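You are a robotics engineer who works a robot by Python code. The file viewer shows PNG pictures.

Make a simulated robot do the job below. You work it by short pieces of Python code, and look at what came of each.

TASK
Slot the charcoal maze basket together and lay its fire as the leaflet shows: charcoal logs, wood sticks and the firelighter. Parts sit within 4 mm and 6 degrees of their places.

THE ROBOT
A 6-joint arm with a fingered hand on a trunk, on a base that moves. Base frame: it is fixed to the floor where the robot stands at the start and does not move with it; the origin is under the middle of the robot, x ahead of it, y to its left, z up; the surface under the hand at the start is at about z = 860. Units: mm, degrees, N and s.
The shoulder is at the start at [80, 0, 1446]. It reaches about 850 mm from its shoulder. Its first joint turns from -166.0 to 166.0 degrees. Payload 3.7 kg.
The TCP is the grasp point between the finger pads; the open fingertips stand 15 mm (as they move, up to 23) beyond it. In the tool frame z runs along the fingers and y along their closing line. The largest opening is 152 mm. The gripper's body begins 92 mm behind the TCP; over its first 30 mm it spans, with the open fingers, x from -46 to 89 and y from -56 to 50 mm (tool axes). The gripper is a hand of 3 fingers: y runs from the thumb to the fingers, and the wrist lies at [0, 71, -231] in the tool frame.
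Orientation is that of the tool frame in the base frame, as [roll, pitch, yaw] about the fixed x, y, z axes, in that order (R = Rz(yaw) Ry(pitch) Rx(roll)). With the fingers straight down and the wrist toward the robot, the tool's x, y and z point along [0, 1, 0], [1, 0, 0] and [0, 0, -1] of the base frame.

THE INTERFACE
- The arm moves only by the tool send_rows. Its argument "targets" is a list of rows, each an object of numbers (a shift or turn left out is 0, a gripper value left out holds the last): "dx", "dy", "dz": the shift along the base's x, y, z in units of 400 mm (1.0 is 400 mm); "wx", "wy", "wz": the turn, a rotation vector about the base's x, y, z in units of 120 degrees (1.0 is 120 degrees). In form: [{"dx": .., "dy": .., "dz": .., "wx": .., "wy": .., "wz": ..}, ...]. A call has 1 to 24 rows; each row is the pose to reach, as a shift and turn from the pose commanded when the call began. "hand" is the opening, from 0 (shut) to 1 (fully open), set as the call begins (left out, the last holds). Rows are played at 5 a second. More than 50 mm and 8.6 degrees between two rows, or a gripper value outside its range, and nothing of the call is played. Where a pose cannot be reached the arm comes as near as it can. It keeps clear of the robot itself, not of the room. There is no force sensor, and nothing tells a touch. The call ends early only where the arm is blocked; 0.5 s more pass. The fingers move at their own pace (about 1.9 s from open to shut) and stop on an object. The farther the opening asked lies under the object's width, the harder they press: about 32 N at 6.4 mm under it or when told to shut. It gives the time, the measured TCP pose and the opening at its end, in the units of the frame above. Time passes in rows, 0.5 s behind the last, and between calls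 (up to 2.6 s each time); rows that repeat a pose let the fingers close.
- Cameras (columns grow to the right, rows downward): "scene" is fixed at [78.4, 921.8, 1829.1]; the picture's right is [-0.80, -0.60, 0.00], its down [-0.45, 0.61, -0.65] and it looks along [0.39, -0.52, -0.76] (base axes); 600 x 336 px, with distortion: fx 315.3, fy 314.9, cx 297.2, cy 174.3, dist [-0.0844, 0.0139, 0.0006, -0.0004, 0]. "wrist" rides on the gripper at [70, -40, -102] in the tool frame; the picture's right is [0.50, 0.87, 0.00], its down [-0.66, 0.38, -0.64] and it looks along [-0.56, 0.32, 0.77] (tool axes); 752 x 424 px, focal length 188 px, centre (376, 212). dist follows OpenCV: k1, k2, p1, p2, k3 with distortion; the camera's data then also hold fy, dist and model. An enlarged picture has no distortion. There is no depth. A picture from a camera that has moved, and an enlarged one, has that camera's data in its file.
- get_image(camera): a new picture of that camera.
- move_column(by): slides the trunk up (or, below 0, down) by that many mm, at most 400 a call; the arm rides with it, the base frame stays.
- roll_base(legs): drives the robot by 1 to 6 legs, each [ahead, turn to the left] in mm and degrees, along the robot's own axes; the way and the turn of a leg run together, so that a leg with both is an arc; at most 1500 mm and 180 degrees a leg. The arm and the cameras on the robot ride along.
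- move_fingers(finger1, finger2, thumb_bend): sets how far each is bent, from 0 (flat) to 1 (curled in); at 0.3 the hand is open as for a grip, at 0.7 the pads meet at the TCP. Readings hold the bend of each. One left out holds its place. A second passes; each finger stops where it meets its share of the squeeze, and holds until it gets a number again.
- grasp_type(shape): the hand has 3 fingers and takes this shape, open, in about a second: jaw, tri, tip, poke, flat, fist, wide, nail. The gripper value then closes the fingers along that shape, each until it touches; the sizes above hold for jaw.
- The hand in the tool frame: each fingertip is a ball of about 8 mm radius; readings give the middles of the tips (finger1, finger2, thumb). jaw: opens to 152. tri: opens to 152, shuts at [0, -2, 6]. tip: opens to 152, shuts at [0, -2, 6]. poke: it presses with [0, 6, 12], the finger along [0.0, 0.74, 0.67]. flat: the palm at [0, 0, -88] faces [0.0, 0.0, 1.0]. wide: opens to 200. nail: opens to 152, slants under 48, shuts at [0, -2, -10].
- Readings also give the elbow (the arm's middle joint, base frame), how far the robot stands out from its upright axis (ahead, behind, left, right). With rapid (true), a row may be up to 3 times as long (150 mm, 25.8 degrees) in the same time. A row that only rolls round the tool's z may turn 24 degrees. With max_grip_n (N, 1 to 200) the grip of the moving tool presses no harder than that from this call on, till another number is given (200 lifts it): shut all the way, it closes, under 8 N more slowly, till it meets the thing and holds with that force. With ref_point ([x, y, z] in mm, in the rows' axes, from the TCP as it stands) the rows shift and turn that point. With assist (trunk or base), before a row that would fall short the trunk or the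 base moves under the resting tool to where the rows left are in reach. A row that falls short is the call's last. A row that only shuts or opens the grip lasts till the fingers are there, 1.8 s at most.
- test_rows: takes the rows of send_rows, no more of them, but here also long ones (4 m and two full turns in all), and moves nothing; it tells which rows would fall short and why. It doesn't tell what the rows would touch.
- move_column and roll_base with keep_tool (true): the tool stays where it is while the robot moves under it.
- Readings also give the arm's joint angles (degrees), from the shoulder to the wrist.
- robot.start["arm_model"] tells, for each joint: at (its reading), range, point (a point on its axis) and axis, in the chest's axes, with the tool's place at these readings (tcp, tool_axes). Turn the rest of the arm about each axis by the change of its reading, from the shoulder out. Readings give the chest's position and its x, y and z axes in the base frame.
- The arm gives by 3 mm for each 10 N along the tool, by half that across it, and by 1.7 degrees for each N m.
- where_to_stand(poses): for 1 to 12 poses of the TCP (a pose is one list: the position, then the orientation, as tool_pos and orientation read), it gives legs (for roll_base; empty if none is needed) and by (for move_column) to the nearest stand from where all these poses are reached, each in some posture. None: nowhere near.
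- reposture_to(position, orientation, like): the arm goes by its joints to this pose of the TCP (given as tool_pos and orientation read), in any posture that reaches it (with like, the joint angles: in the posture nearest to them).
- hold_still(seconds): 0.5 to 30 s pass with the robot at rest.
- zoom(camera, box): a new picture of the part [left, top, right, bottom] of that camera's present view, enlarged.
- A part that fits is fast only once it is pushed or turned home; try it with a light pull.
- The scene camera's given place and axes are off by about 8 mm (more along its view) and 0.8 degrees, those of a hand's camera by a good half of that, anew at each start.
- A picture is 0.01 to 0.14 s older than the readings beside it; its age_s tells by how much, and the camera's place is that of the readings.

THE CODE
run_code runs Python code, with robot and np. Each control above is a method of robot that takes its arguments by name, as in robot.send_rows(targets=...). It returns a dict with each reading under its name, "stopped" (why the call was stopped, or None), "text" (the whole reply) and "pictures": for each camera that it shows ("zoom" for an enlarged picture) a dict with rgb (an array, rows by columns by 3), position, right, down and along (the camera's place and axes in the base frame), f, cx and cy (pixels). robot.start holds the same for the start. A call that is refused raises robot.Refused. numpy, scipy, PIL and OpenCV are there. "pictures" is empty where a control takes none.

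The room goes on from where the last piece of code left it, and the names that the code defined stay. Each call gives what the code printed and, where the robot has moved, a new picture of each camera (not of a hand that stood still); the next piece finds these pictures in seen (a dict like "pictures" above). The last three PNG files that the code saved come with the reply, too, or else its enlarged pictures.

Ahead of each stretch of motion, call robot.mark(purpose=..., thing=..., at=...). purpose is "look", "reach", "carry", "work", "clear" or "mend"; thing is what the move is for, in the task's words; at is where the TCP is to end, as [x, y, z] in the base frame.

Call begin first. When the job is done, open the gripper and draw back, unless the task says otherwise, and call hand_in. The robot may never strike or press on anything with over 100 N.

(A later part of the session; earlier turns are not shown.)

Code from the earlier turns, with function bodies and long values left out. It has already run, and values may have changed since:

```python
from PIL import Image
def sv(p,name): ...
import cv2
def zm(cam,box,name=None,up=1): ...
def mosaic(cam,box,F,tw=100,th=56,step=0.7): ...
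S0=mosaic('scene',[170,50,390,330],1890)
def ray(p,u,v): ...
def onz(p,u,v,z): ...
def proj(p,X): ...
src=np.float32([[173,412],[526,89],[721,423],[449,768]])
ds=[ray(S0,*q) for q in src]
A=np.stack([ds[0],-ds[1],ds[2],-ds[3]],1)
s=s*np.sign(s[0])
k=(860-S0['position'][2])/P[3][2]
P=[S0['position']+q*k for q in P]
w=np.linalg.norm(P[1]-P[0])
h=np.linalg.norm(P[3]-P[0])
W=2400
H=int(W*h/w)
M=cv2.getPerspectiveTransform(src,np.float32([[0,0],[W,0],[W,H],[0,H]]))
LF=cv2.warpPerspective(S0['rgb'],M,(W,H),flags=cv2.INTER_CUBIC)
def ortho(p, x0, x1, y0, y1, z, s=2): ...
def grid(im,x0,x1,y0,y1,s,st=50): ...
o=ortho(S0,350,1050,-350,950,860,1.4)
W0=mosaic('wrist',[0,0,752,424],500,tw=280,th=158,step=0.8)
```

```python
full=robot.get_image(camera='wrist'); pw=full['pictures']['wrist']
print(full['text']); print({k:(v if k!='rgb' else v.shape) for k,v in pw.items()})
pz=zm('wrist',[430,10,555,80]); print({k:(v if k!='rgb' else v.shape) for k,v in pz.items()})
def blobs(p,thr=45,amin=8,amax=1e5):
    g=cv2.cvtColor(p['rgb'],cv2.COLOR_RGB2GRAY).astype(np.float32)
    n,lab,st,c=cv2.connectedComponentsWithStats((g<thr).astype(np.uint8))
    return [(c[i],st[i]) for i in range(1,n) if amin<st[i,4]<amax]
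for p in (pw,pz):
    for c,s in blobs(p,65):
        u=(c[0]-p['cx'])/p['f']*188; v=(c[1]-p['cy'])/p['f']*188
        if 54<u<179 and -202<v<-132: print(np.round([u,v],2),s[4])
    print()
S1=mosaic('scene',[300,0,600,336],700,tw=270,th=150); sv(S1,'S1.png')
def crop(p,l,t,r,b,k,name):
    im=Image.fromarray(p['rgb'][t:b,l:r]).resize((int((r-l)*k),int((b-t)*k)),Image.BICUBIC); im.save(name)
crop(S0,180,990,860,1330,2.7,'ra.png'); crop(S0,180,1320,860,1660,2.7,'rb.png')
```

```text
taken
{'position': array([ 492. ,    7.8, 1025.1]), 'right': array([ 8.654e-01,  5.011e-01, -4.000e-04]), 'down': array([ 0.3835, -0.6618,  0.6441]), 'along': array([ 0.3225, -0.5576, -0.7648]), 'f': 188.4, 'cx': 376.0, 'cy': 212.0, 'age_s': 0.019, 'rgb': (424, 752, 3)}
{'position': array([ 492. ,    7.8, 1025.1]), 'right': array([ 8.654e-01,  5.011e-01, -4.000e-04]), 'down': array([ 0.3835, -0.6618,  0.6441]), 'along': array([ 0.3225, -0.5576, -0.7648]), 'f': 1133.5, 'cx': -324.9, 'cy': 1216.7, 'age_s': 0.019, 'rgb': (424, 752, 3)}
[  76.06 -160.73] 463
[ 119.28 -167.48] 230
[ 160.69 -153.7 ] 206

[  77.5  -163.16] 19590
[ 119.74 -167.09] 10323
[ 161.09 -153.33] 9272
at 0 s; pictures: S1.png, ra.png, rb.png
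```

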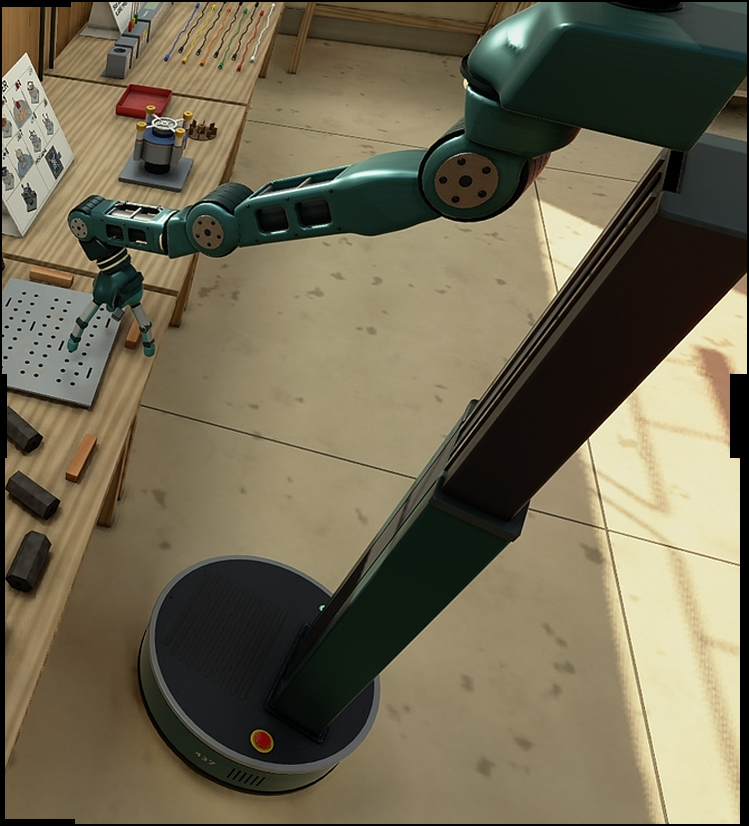

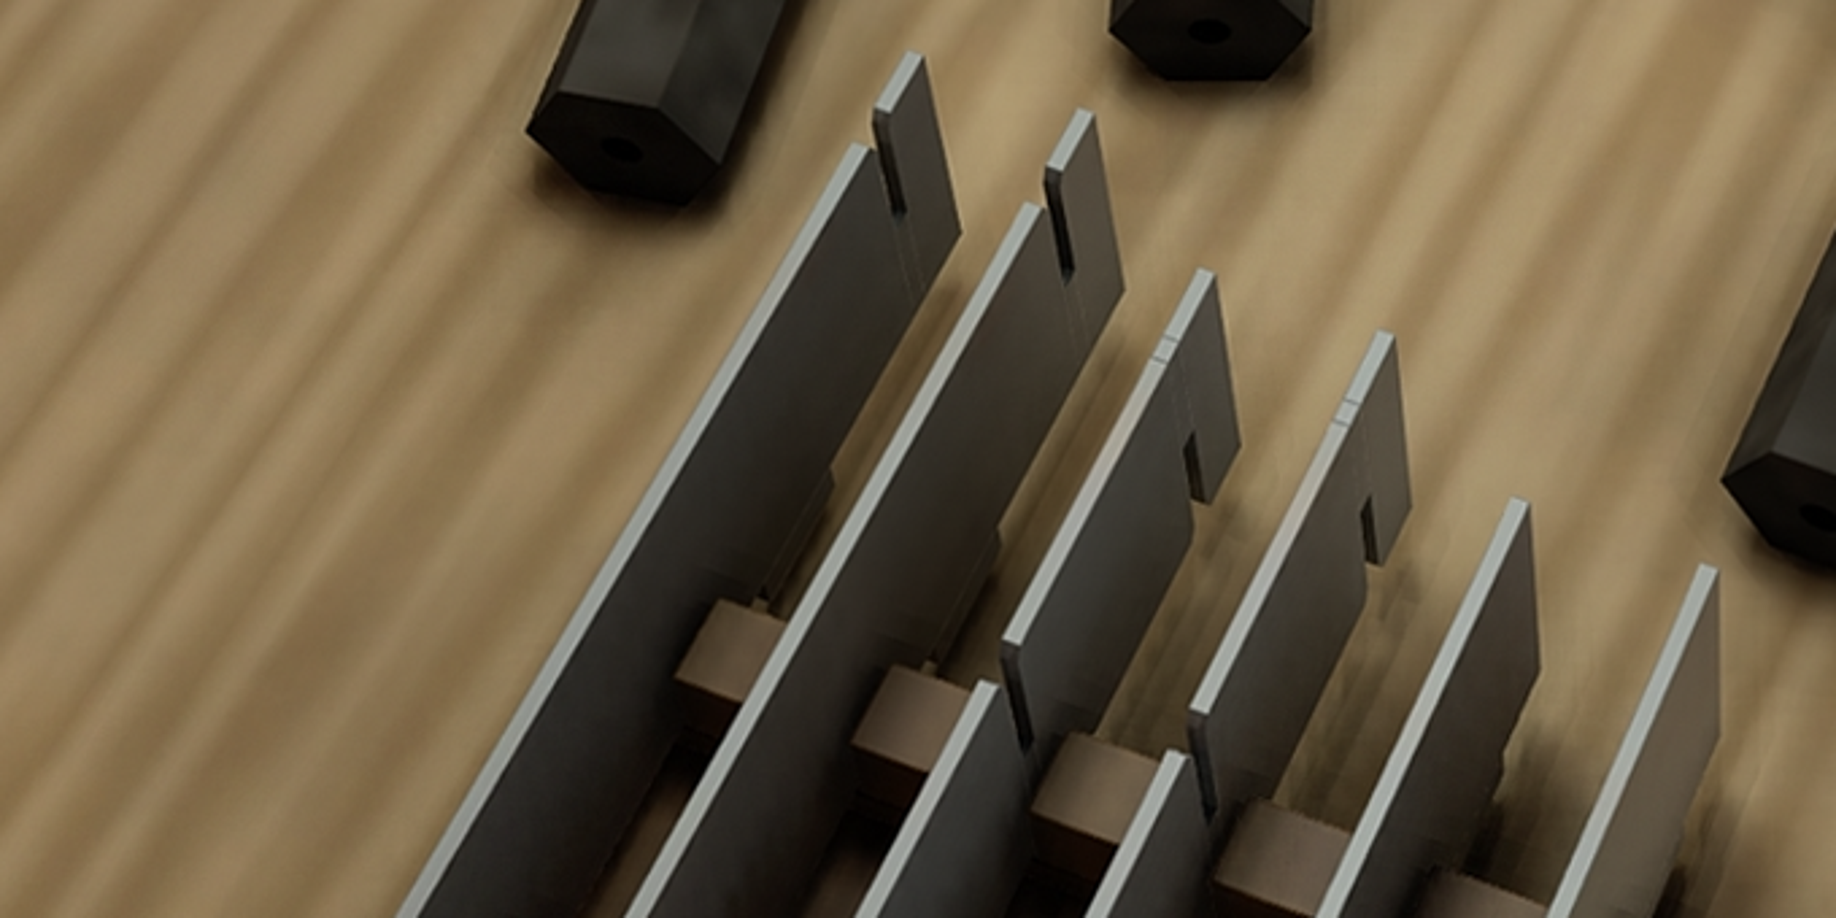

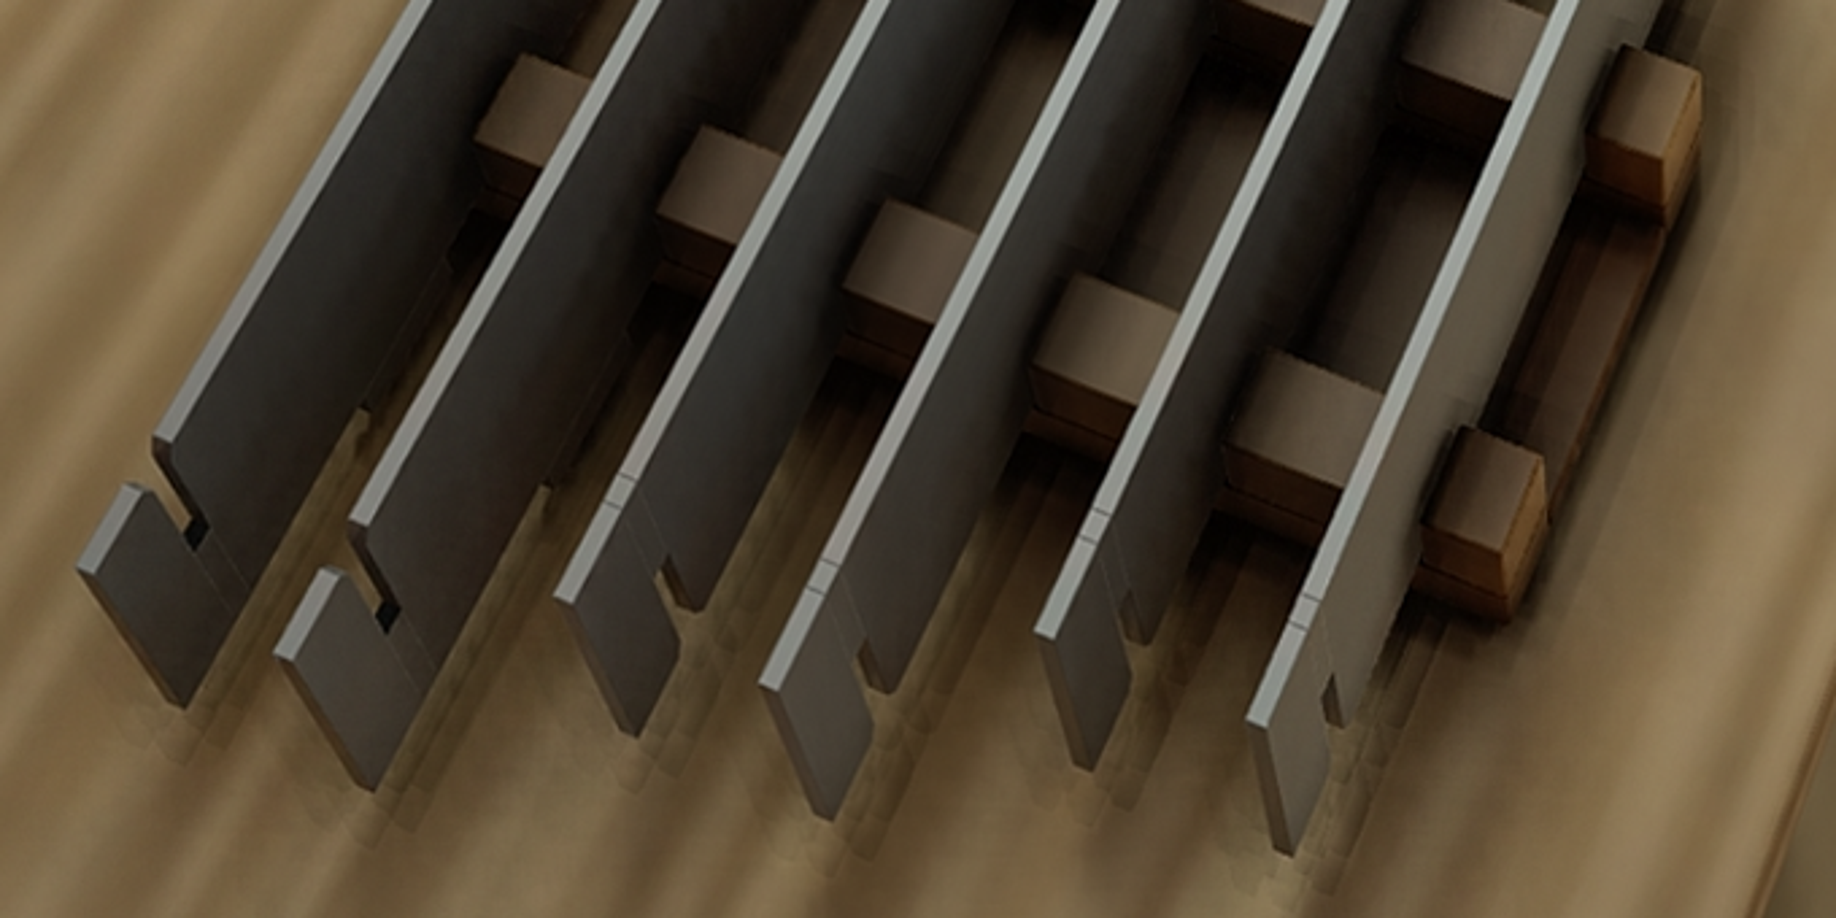

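```python
import time, pickle
def fixp(p):
    p=dict(p); p['cx']=p['cx']-0.5; p['cy']=p['cy']-0.5; return p
def zm(cam,box,name=None,up=1):
    r=robot.zoom(camera=cam,box=[int(b) for b in box]); p=fixp(r['pictures']['zoom'])
    if name:
        im=Image.fromarray(np.asarray(p['rgb']).astype(np.uint8))
        if up!=1: im=im.resize((int(im.width*up),int(im.height*up)),Image.LANCZOS)
        im.save(name)
    return p
t=time.time()
S0=mosaic('scene',[170,50,390,330],1890,step=0.85); print(time.time()-t)
t=time.time()
W0=mosaic('wrist',[0,0,752,424],750,tw=188,th=106,step=0.94); print(time.time()-t)
print(S0['cx'],S0['cy'],W0['rgb'].shape)
o1=ortho(S0,460,860,-200,220,876,3); o2=ortho(W0,460,860,-200,220,876,3)
Image.fromarray(grid(o1,460,860,-200,220,3)).save('a.png');Image.fromarray(grid(o2,460,860,-200,220,3)).save('b.png')
```

```text
7.8662450313568115
15.296218395233154
803.6900561115289 766.583914300289 (1687, 2993, 3)
at 0 s; pictures: a.png, b.png
```

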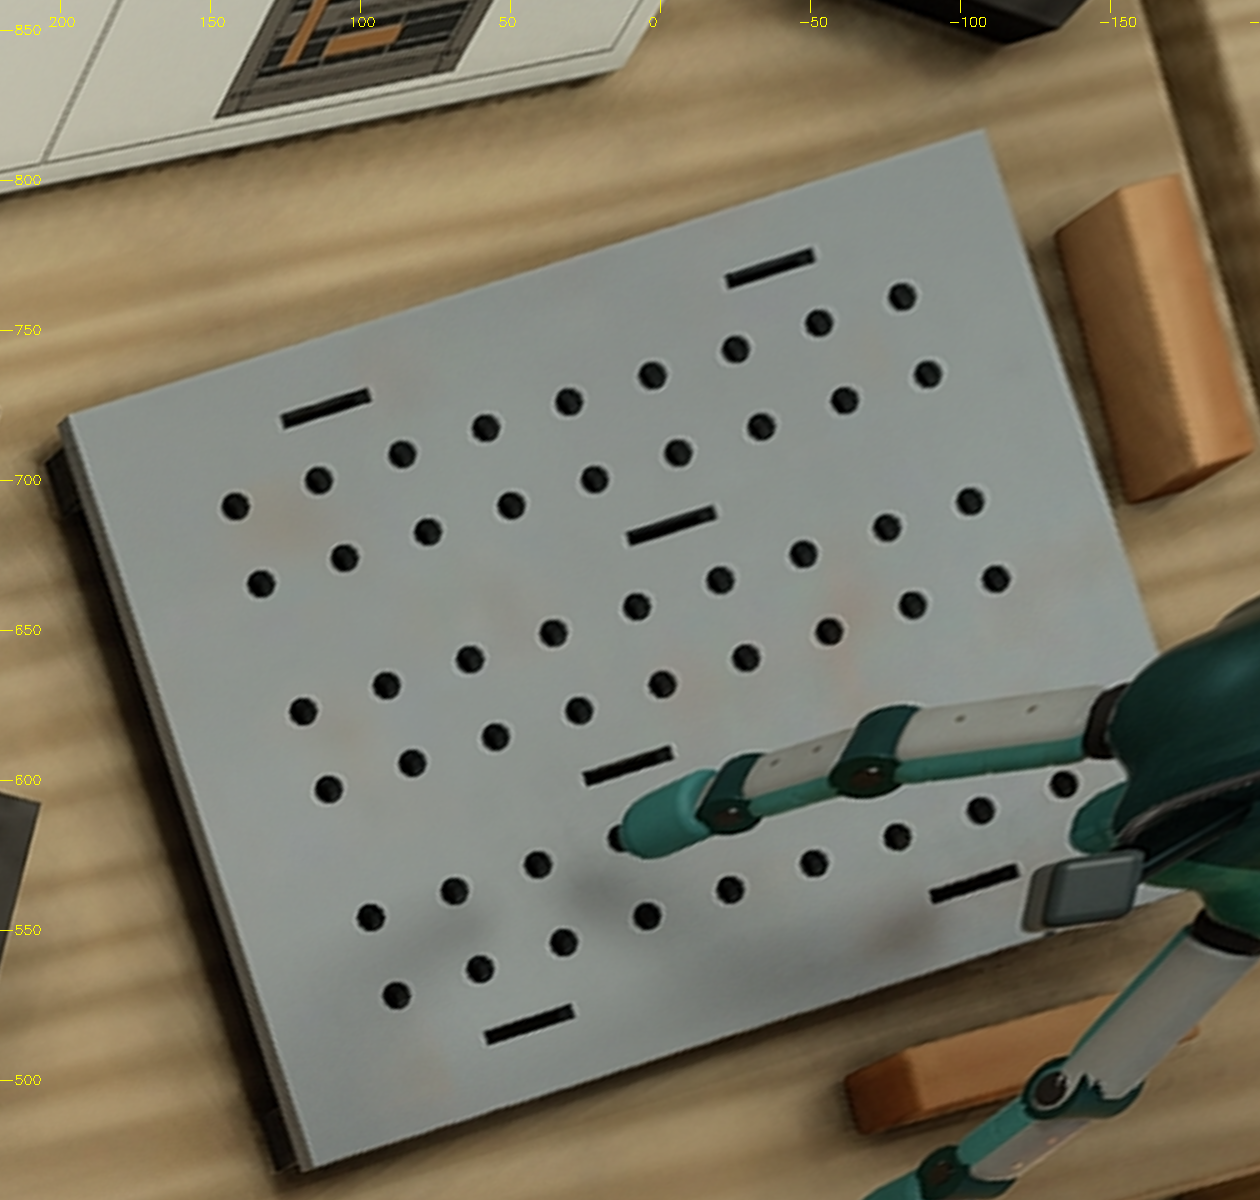

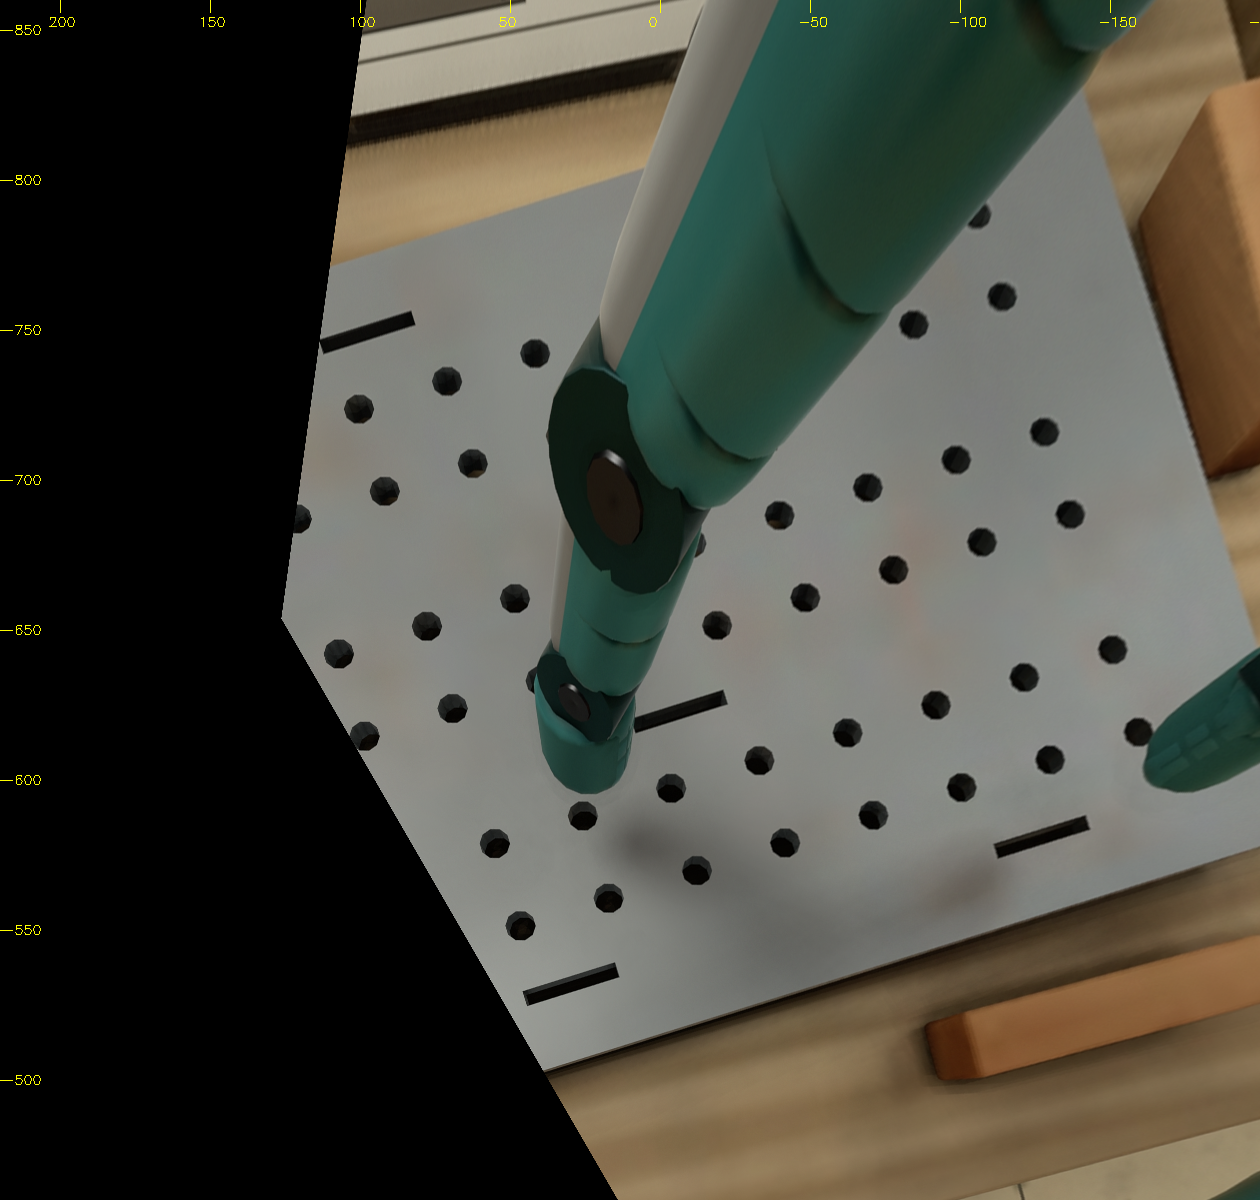

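```python
from scipy.optimize import least_squares
from scipy.spatial.transform import Rotation as Rot
def holes_in(p,x0,x1,y0,y1,z,s=4,rmin=3.6,rmax=5.6):
    o=ortho(p,x0,x1,y0,y1,z,s); g=o.astype(np.float32).mean(2)
    bg=cv2.morphologyEx(cv2.GaussianBlur(g,(0,0),1.5),cv2.MORPH_CLOSE,cv2.getStructuringElement(cv2.MORPH_ELLIPSE,(14*s+1,14*s+1)))
    m=(g<0.62*bg).astype(np.uint8)
    cs,_=cv2.findContours(m,cv2.RETR_EXTERNAL,cv2.CHAIN_APPROX_NONE)
    out=[]
    for c in cs:
        if len(c)<20: continue
        A=cv2.contourArea(c); r=np.sqrt(A/np.pi)/s
        if not rmin<r<rmax: continue
        Mo=cv2.moments(c); cc=np.array([Mo['m10'],Mo['m01']])/Mo['m00']
        d=np.linalg.norm(c[:,0]-cc,axis=1)/s
        if d.std()>0.25: continue
        X=np.array([x1-cc[1]/s,y1-cc[0]/s,z]); out.append((X,proj(p,X),r))
    return out
hs=holes_in(S0,460,860,-200,220,876); hw=holes_in(W0,460,860,-200,220,876)
print(len(hs),len(hw))
def gridm(a,b,c): return np.array([[ (i-4)*a,l*b+k*c] for l in(-1,0,1) for k in(-1,1) for i in range(9)])
# basket frame: u along the long side (toward robot's right), v away from robot
def fitgrid(h,c0,sc):
    X=np.array([q[0][:2] for q in h]); par=np.array([c0[0],c0[1],17.3,29.2*sc,71.8*sc,13.6*sc])
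    def mod(par):
        t=np.radians(par[2]); ev=np.array([np.cos(t),np.sin(t)]); eu=np.array([np.sin(t),-np.cos(t)])
        G=gridm(*par[3:6]); return par[:2]+G[:,:1]*eu+G[:,1:]*ev
    for it in range(3):
        idx=np.linalg.norm(X[:,None]-mod(par)[None],axis=2).argmin(1)
        r=least_squares(lambda q:(mod(q)[idx]-X).ravel(),par); par=r.x
    print(np.round(par,2),np.abs(r.fun).max(),r.fun.std()); return idx,par
is_,ps=fitgrid(hs,[645,3.5],1); iw,pw_=fitgrid(hw,[665,-15],1.055)
```

```text
48 36
[644.9    3.65  17.81  29.13  71.99  13.67] 1.0523437965680529 0.4715361937265187
[665.37 -14.61  17.41  30.82  75.93  14.36] 0.19336874877774335 0.06627634828663219
at 0 s; pictures: none, as the robot has not moved
```

```python
G0=gridm(30.82*72/75.93,72,14.36*72/75.93); print(G0[1]-G0[0],G0[0])
def Hfrom(h,idx):
    uv=np.array([q[1] for q in h]); H,_=cv2.findHomography(G0[idx],uv); return H
Hw=Hfrom(hw,iw); Hs=Hfrom(hs,is_)
def rectH(p,H,u0,u1,v0,v1,s):
    U,V=np.meshgrid(np.arange(u0,u1,1/s),np.arange(v1,v0,-1/s))
    q=np.stack([U,V,np.ones_like(U)],-1)@H.T; q=(q[...,:2]/q[...,2:]).astype(np.float32)
    return cv2.remap(p['rgb'],q[...,0],q[...,1],cv2.INTER_CUBIC)
def ticks(im,u0,u1,v0,v1,s,st,col=(255,255,0)):
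    im=im.copy()
    for u in np.arange(np.ceil(u0/st)*st,u1,st):
        c=int(round((u-u0)*s)); cv2.line(im,(c,0),(c,10),col,1); cv2.putText(im,'%g'%u,(c-12,24),0,0.42,col,1)
    for v in np.arange(np.ceil(v0/st)*st,v1,st):
        r=int(round((v1-v)*s)); cv2.line(im,(0,r),(10,r),col,1); cv2.putText(im,'%g'%v,(12,r+4),0,0.42,col,1)
    return im
b=(-170,170,-145,145,4); Image.fromarray(ticks(rectH(S0,Hs,*b),*b,20)).save('a.png')
b=(-100,-55,-136,-100,30); Image.fromarray(ticks(rectH(W0,Hw,*b),*b,2)).save('b.png')
def edge(p,H,a,b,n=200):
    t=np.linspace(0,1,n)[:,None]; P=np.array(a)*(1-t)+np.array(b)*t
    q=np.c_[P,np.ones(n)]@H.T; q=(q[:,:2]/q[:,2:]).astype(np.float32)
    g=cv2.remap(p['rgb'].astype(np.float32).mean(2),q[None,:,0],q[None,:,1],cv2.INTER_LINEAR)[0]
    d=np.abs(np.gradient(g)); i=d.argmax(); w=d[max(0,i-12):i+13]**2; return (P[max(0,i-12):i+13]*w[:,None]).sum(0)/w.sum()
for nm,p,H in(('w',W0,Hw),('s',S0,Hs)):
  for (cu,cv_) in [(-77.5,-108),(77.5,-108),(-77.5,108),(77.5,108),(20,36),(-20,-36)]:
    print(nm,np.round([edge(p,H,(cu-20,cv_),(cu-10,cv_))[0],edge(p,H,(cu+10,cv_),(cu+20,cv_))[0],edge(p,H,(cu,cv_-5),(cu,cv_))[1],edge(p,H,(cu,cv_),(cu,cv_+5))[1]],2))
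print(edge(W0,Hw,(0,-125),(0,-138)),edge(W0,Hw,(150,-60),(170,-60)),edge(S0,Hs,(0,125),(0,138)),edge(S0,Hs,(150,60),(165,60)))
# leaflet top view
h_,w_=LF.shape[:2]; c=LF[int(840*1.5):int(1140*1.5),int(1010*1.5):int(1370*1.5)]
Image.fromarray(c).resize((1620,1350),Image.BICUBIC).save('c.png')
```

```text
[29.22481233  0.        ] [-116.89924931  -85.61675227]
w [ -93.29  -62.67 -110.42 -105.52]
w [  62.81   93.14 -110.4  -105.56]
w [-94.1  -62.66 105.63 110.4 ]
w [ 59.34  89.16 103.25 108.57]
w [ 4.28 38.8  33.19 37.58]
w [-34.57  -4.17 -38.39 -33.6 ]
s [ -93.1   -62.71 -110.71 -105.77]
s [  62.74   93.33 -110.13 -105.96]
s [-93.33 -62.56 105.12 109.98]
s [ 62.96  93.19 105.74 110.64]
s [ 4.02 34.44 33.47 38.35]
s [-34.68  -4.37 -38.2  -33.51]
[   0.         -131.94807027] [160.78318795 -60.00000117] [  0.         131.35099707] [161.18685984  60.00000203]
at 0 s; pictures: a.png, b.png, c.png
```

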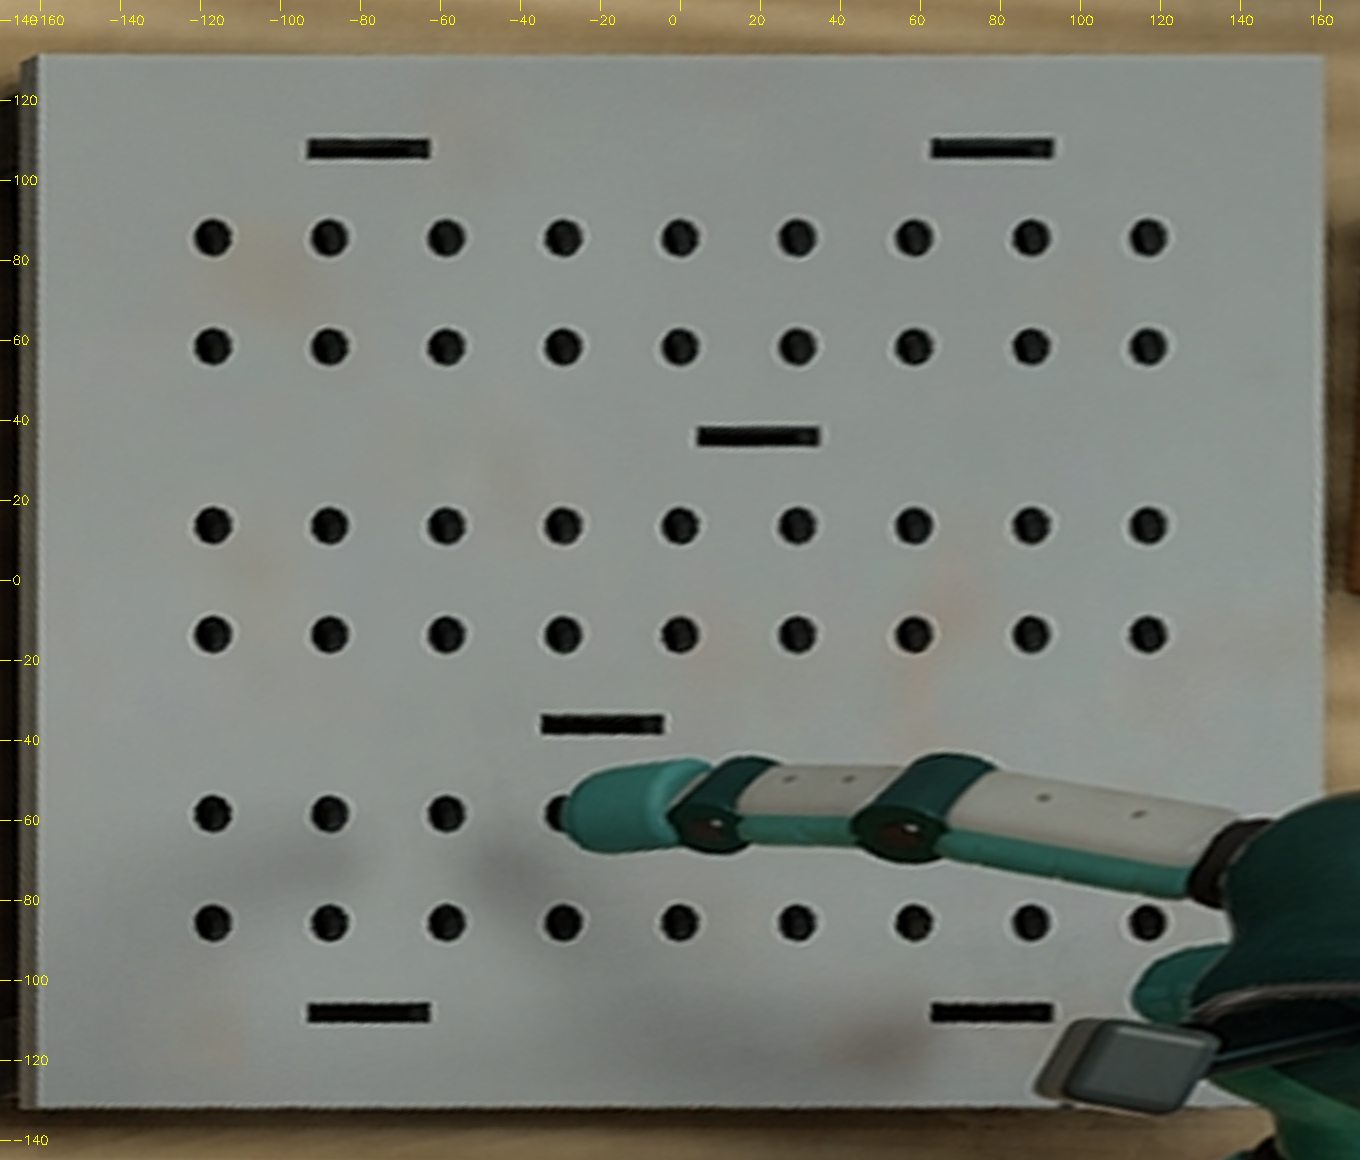

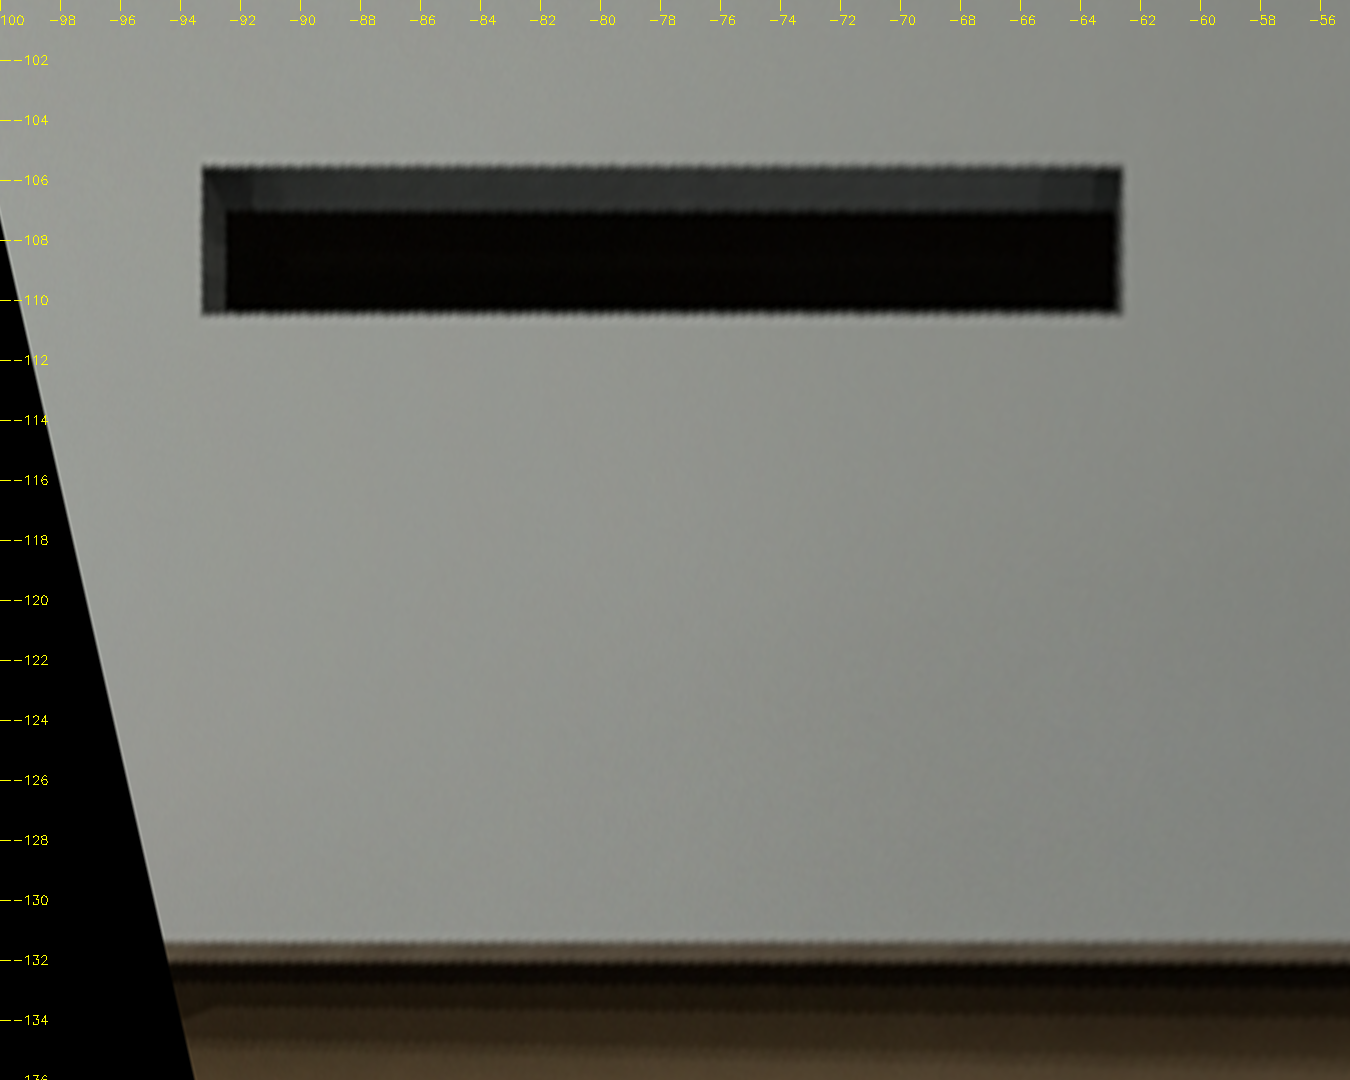

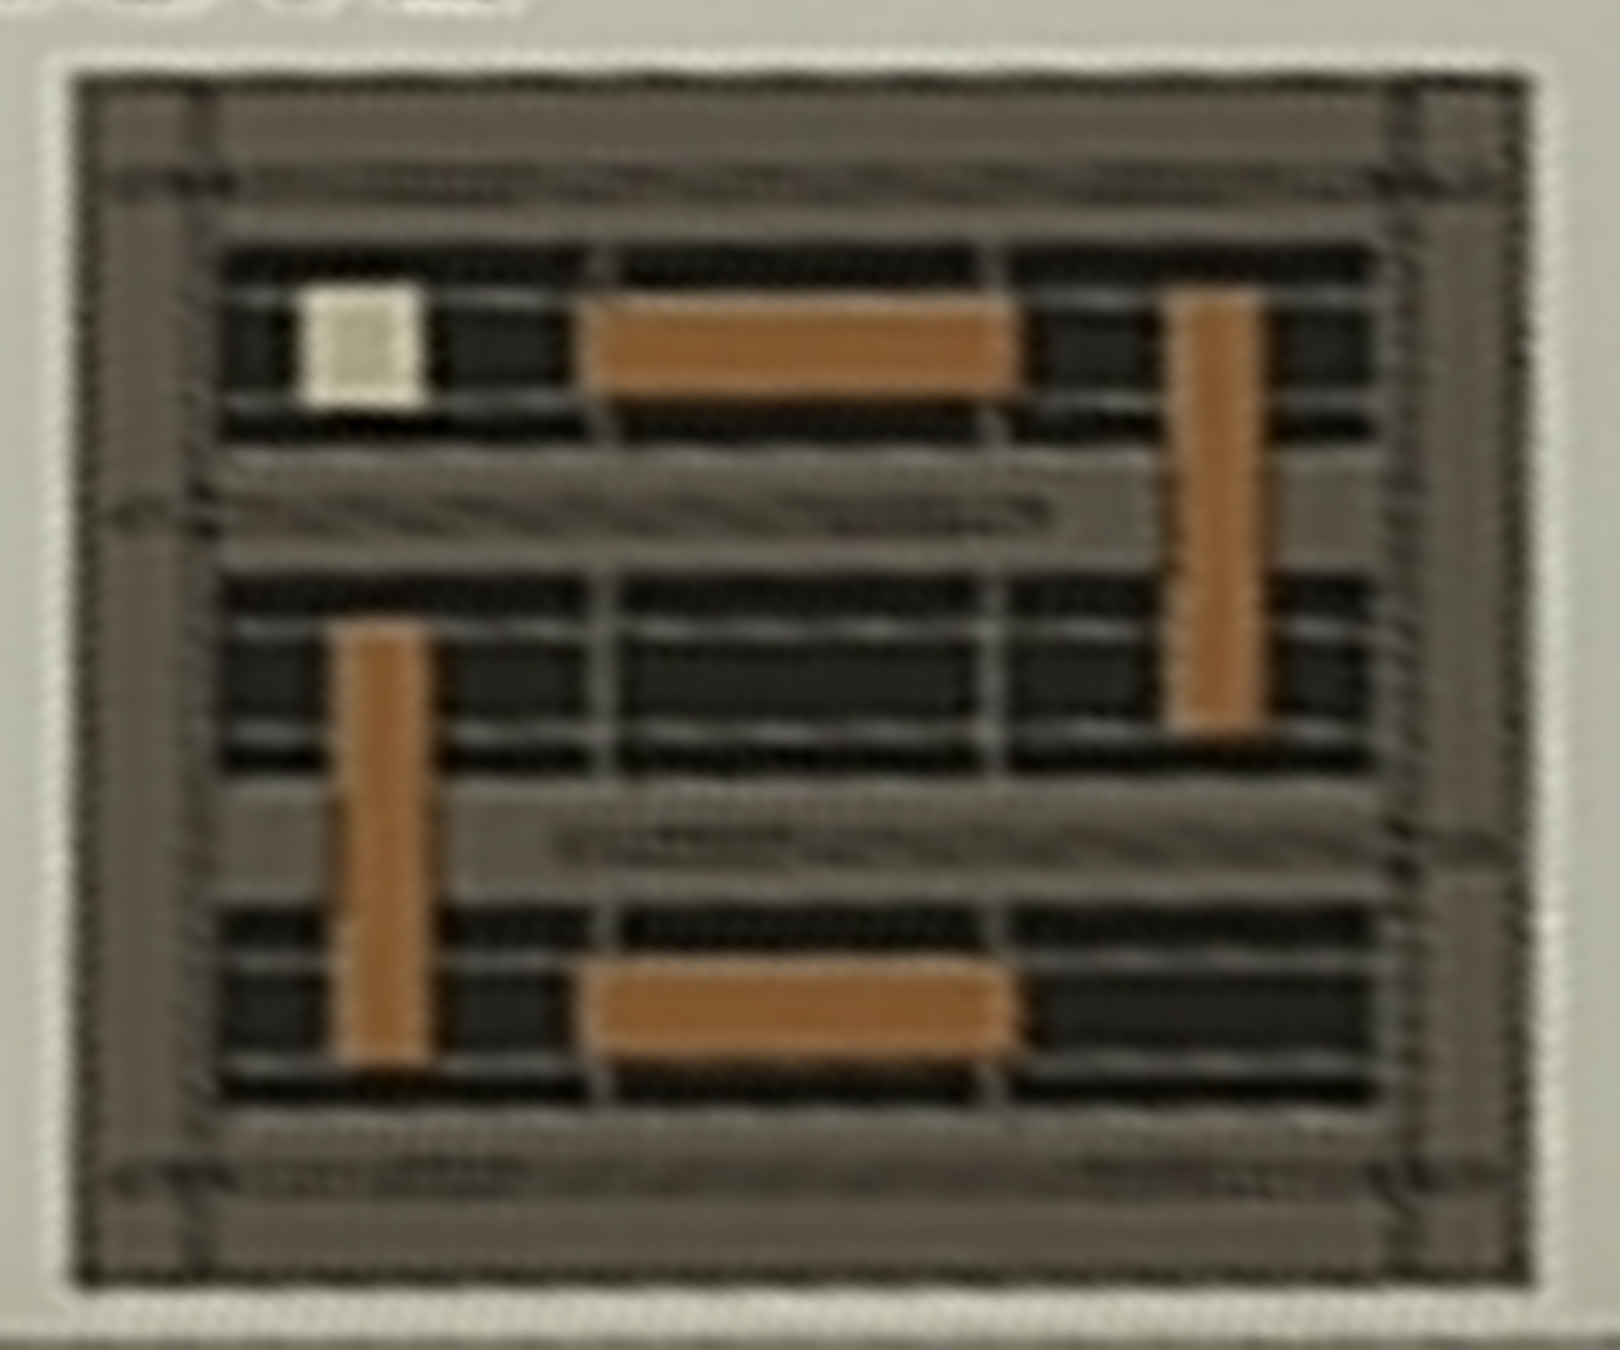

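```python
def camR(p):
    M=np.stack([p['right'],p['down'],p['along']],1); U,_,Vt=np.linalg.svd(M); return U@Vt
def withpose(p,pos,R):
    q=dict(p); q['position']=np.array(pos,float); q['right'],q['down'],q['along']=R[:,0],R[:,1],R[:,2]; return q
def Bframe(c,t):
    t=np.radians(t); return np.array(c,float),np.array([[np.sin(t),np.cos(t),0],[-np.cos(t),np.sin(t),0],[0,0,1]])
G3=np.c_[G0,np.zeros(len(G0))]
def resid(par,verbose=False):
    c,RB=Bframe(par[:3],par[3]); sc=par[4]; X=c+(G3*sc)@RB.T
    s=withpose(S0,S0['position']+par[5:8],Rot.from_rotvec(np.radians(par[8:11])).as_matrix()@camR(S0))
    w=withpose(W0,W0['position']+par[11:14],Rot.from_rotvec(np.radians(par[14:17])).as_matrix()@camR(W0))
    r1=(proj(s,X[is_])-np.array([q[1] for q in hs])).ravel()/0.2
    r2=(proj(w,X[iw])-np.array([q[1] for q in hw])).ravel()/0.3
    if verbose: print(r1.std()*0.2,r2.std()*0.3); return s,w
    return np.r_[r1,r2,par[5:8]/6,par[8:11]/0.5,par[11:14]/2.5,par[14:17]/0.3]
x0=np.r_[655,-12,882,17.4,1,np.zeros(12)]
r=least_squares(resid,x0); print(np.round(r.x,3)); Sc,Wc=resid(r.x,True)
print(np.round(np.sqrt(np.diag(np.linalg.inv(r.jac.T@r.jac))),3))
cal0=r.x
```

```text
[ 6.58461e+02 -1.28420e+01  8.80951e+02  1.73790e+01  1.01300e+00
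  2.20000e-02 -3.67200e+00  4.14000e+00 -1.36000e-01 -7.16000e-01
 -2.21000e-01 -4.00000e-03  6.38000e-01 -7.20000e-01  7.30000e-02
  5.00000e-02  1.40000e-02]
0.050330203426803805 0.12080924183863959
[2.645 2.581 2.665 0.212 0.005 4.104 4.746 4.206 0.028 0.03  0.212 2.382
 2.417 2.387 0.011 0.015 0.212]
at 0 s; pictures: none, as the robot has not moved
```

```python
G0=gridm(29.63,73,13.81); G3=np.c_[G0,np.zeros(len(G0))]
r=least_squares(lambda q:resid(np.r_[q[:4],1,q[4:]]),np.r_[cal0[:4],cal0[5:]]); cal0=np.r_[r.x[:4],1,r.x[4:]]; print(np.round(cal0,2)); Sc,Wc=resid(cal0,True)
def tri(obs):
    A=np.zeros((3,3));b=np.zeros(3)
    for p,uv in obs:
        d=ray(p,*uv); M=np.eye(3)-np.outer(d,d); A+=M; b+=M@p['position']
    X=np.linalg.solve(A,b); return X,[np.linalg.norm(np.cross(X-p['position'],ray(p,*uv))) for p,uv in obs]
print('table corner',tri([(Sc,(1280,405)),(Wc,(766*1.5,741*1.5))]))
ra=lambda x,y:(180+(x+.5)/2.7-.5,990+(y+.5)/2.7-.5); rb=lambda x,y:(180+(x+.5)/2.7-.5,1320+(y+.5)/2.7-.5)
for h in (930,940,950):
    a=onz(Sc,*ra(1165,349),h); b=onz(Sc,*rb(620,491),h); print(h,np.linalg.norm(a-b))
Image.fromarray(grid(ortho(Sc,300,620,470,850,940,4.5),300,620,470,850,4.5,20)).save('a.png')
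```

```text
[ 6.5869e+02 -1.2990e+01  8.8069e+02  1.7380e+01  1.0000e+00 -3.3000e-01
 -2.9200e+00  4.8700e+00 -1.3000e-01 -7.2000e-01 -2.2000e-01  6.0000e-02
  5.1000e-01 -8.5000e-01  7.0000e-02  5.0000e-02  1.0000e-02]
0.050508322462448886 0.11608700896325763
table corner (array([ 511.4971727 , -311.54183045,  858.65251206]), [np.float64(1.7315421868538492), np.float64(1.7315421868538448)])
930 223.21481230869952
940 220.74554587970422
950 218.27627945070893
at 0 s; pictures: a.png
```

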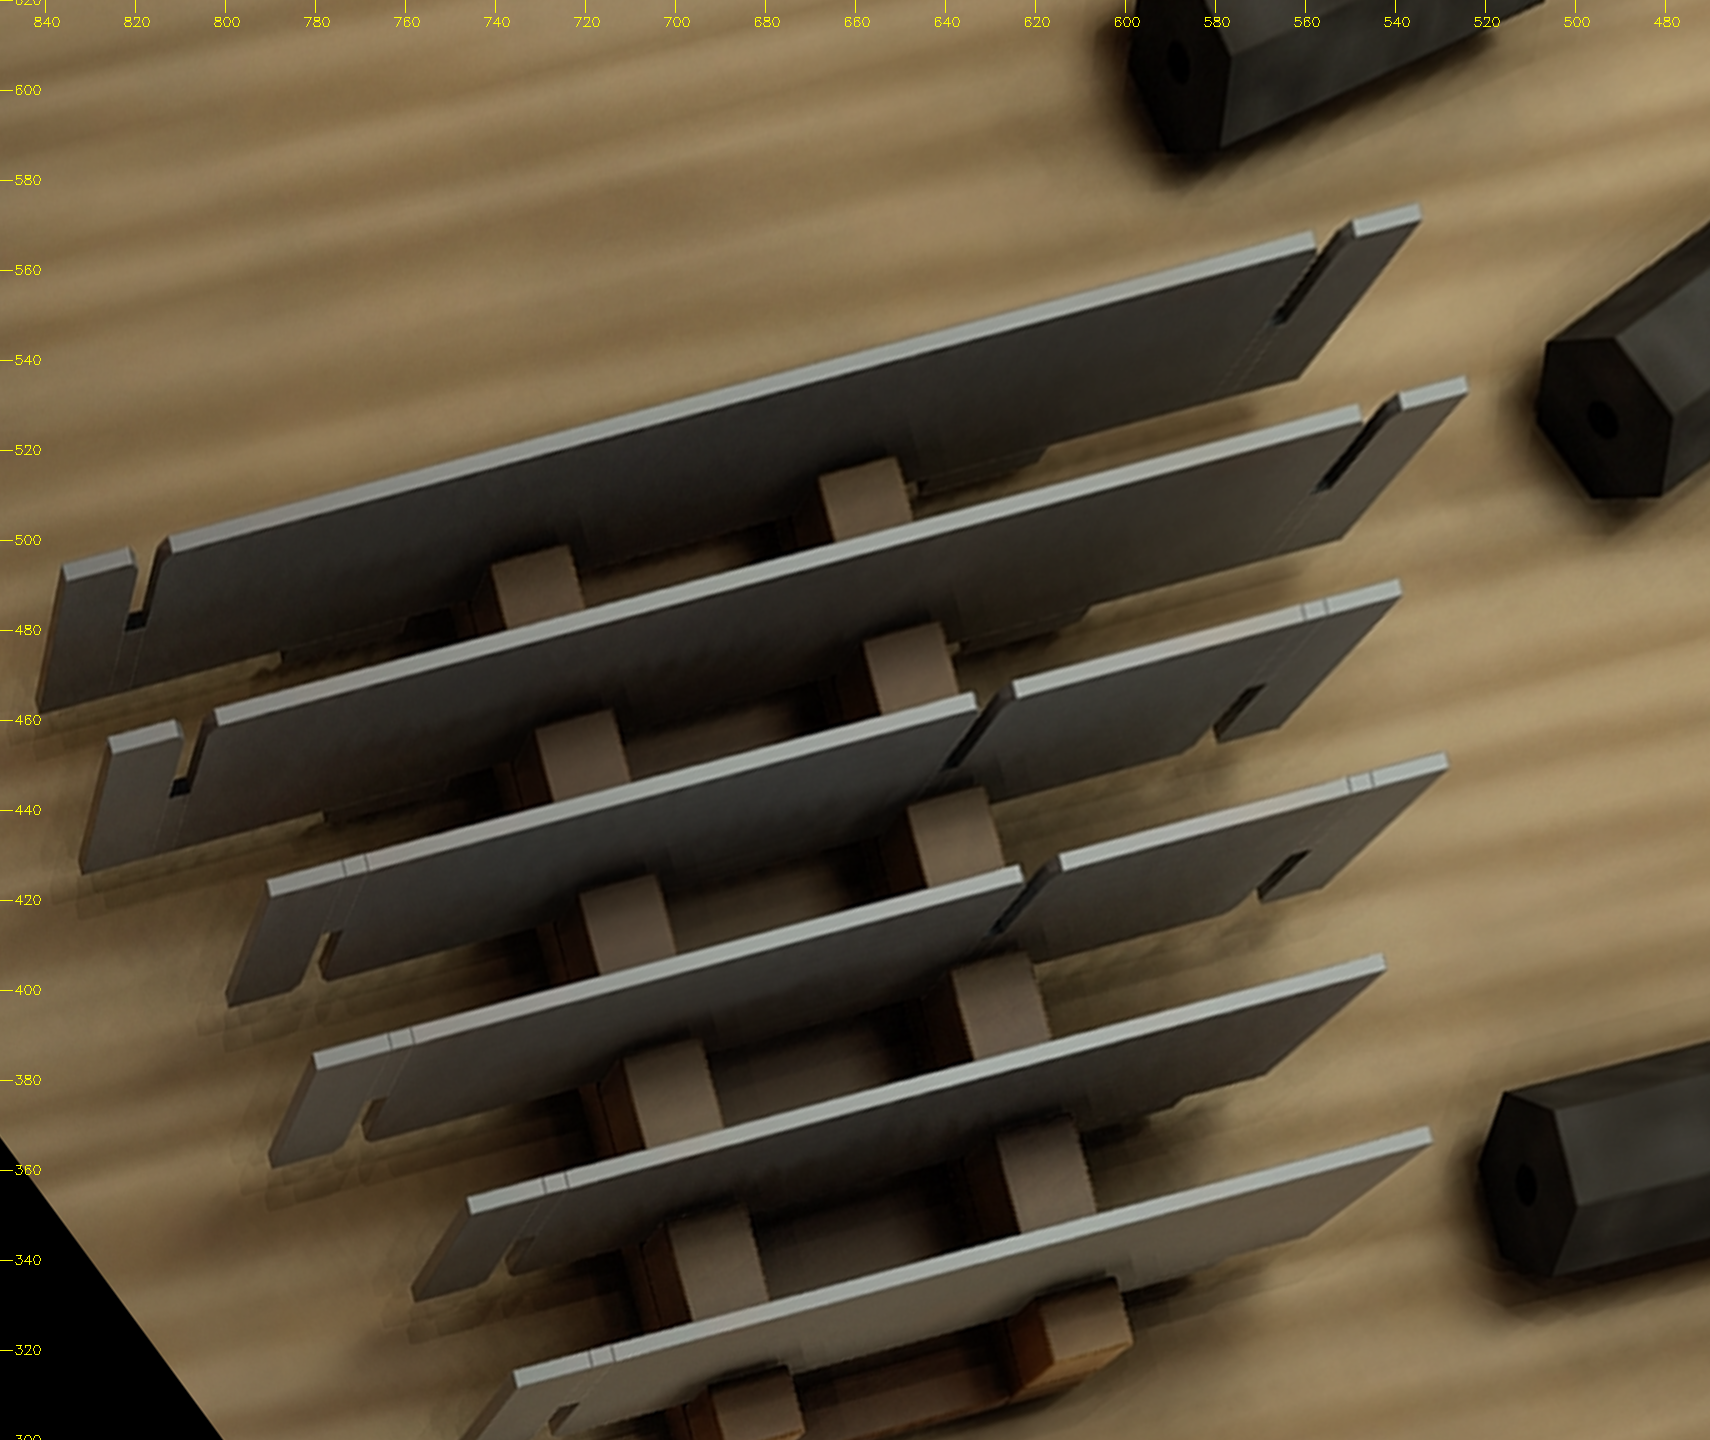

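```python
def o2w(c,r,x1=620,y1=850,s=4.5,z=940): return np.array([x1-r/s,y1-c/s,z])
def reh(X,h,p=None):
    p=p or Sc; o=p['position']; return o+(X-o)*(h-o[2])/(X[2]-o[2])
# near-face top corners (left end, right end) in ortho picture
tops={'L1':[(66,581),(1421,218)],'L2':[(112,753),(1468,390)],'E1':[(271,896),(1402,594)],'E2':[(317,1068),(1448,766)],'D1':[(472,1213),(1387,968)],'D2':[(518,1386),(1433,1141)]}
h=947
RK={}
for k,(a,b) in tops.items():
    A=reh(o2w(*a),h);B=reh(o2w(*b),h); d=(B-A); L=np.linalg.norm(d); d/=L
    RK[k]=(A,B); print(k,np.round(A,1),np.round(B,1),round(L,1),np.degrees(np.arctan2(d[0],-d[1])).round(2),np.round((A+B)/2,1))
def face(p,O,eu,ev,u0,u1,v0,v1,s):
    U,V=np.meshgrid(np.arange(u0,u1,1/s),np.arange(v1,v0,-1/s))
    uv=proj(p,np.asarray(O)+U[...,None]*np.asarray(eu)+V[...,None]*np.asarray(ev)).astype(np.float32)
    return cv2.remap(p['rgb'],uv[...,0],uv[...,1],cv2.INTER_CUBIC)
def gam(im,g=0.6): return (255*(im/255.)**g).astype(np.uint8)
ims=[]
for k in ('L1','E2','D2'):
    A,B=RK[k]; d=(B-A)/np.linalg.norm(B-A); b=(-165,165,-85,10,5)
    ims.append(ticks(gam(face(Sc,(A+B)/2,d,[0,0,1],*b)),*b,10))
Image.fromarray(np.vstack(ims)).save('a.png')
```

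```text
L1 [487.7 836.  947. ] [567.7 537.2 947. ] 309.3 15.0 [527.7 686.6 947. ]
L2 [449.7 825.8 947. ] [529.8 526.9 947. ] 309.5 14.99 [489.8 676.4 947. ]
E1 [418.2 790.8 947. ] [484.8 541.4 947. ] 258.1 14.95 [451.5 666.1 947. ]
E2 [380.3 780.6 947. ] [446.9 531.3 947. ] 258.1 14.95 [413.6 656.  947. ]
D1 [348.3 746.5 947. ] [402.3 544.7 947. ] 208.8 14.99 [375.3 645.6 947. ]
D2 [310.2 736.3 947. ] [364.2 534.6 947. ] 208.8 14.99 [337.2 635.5 947. ]
at 0 s; pictures: a.png
```

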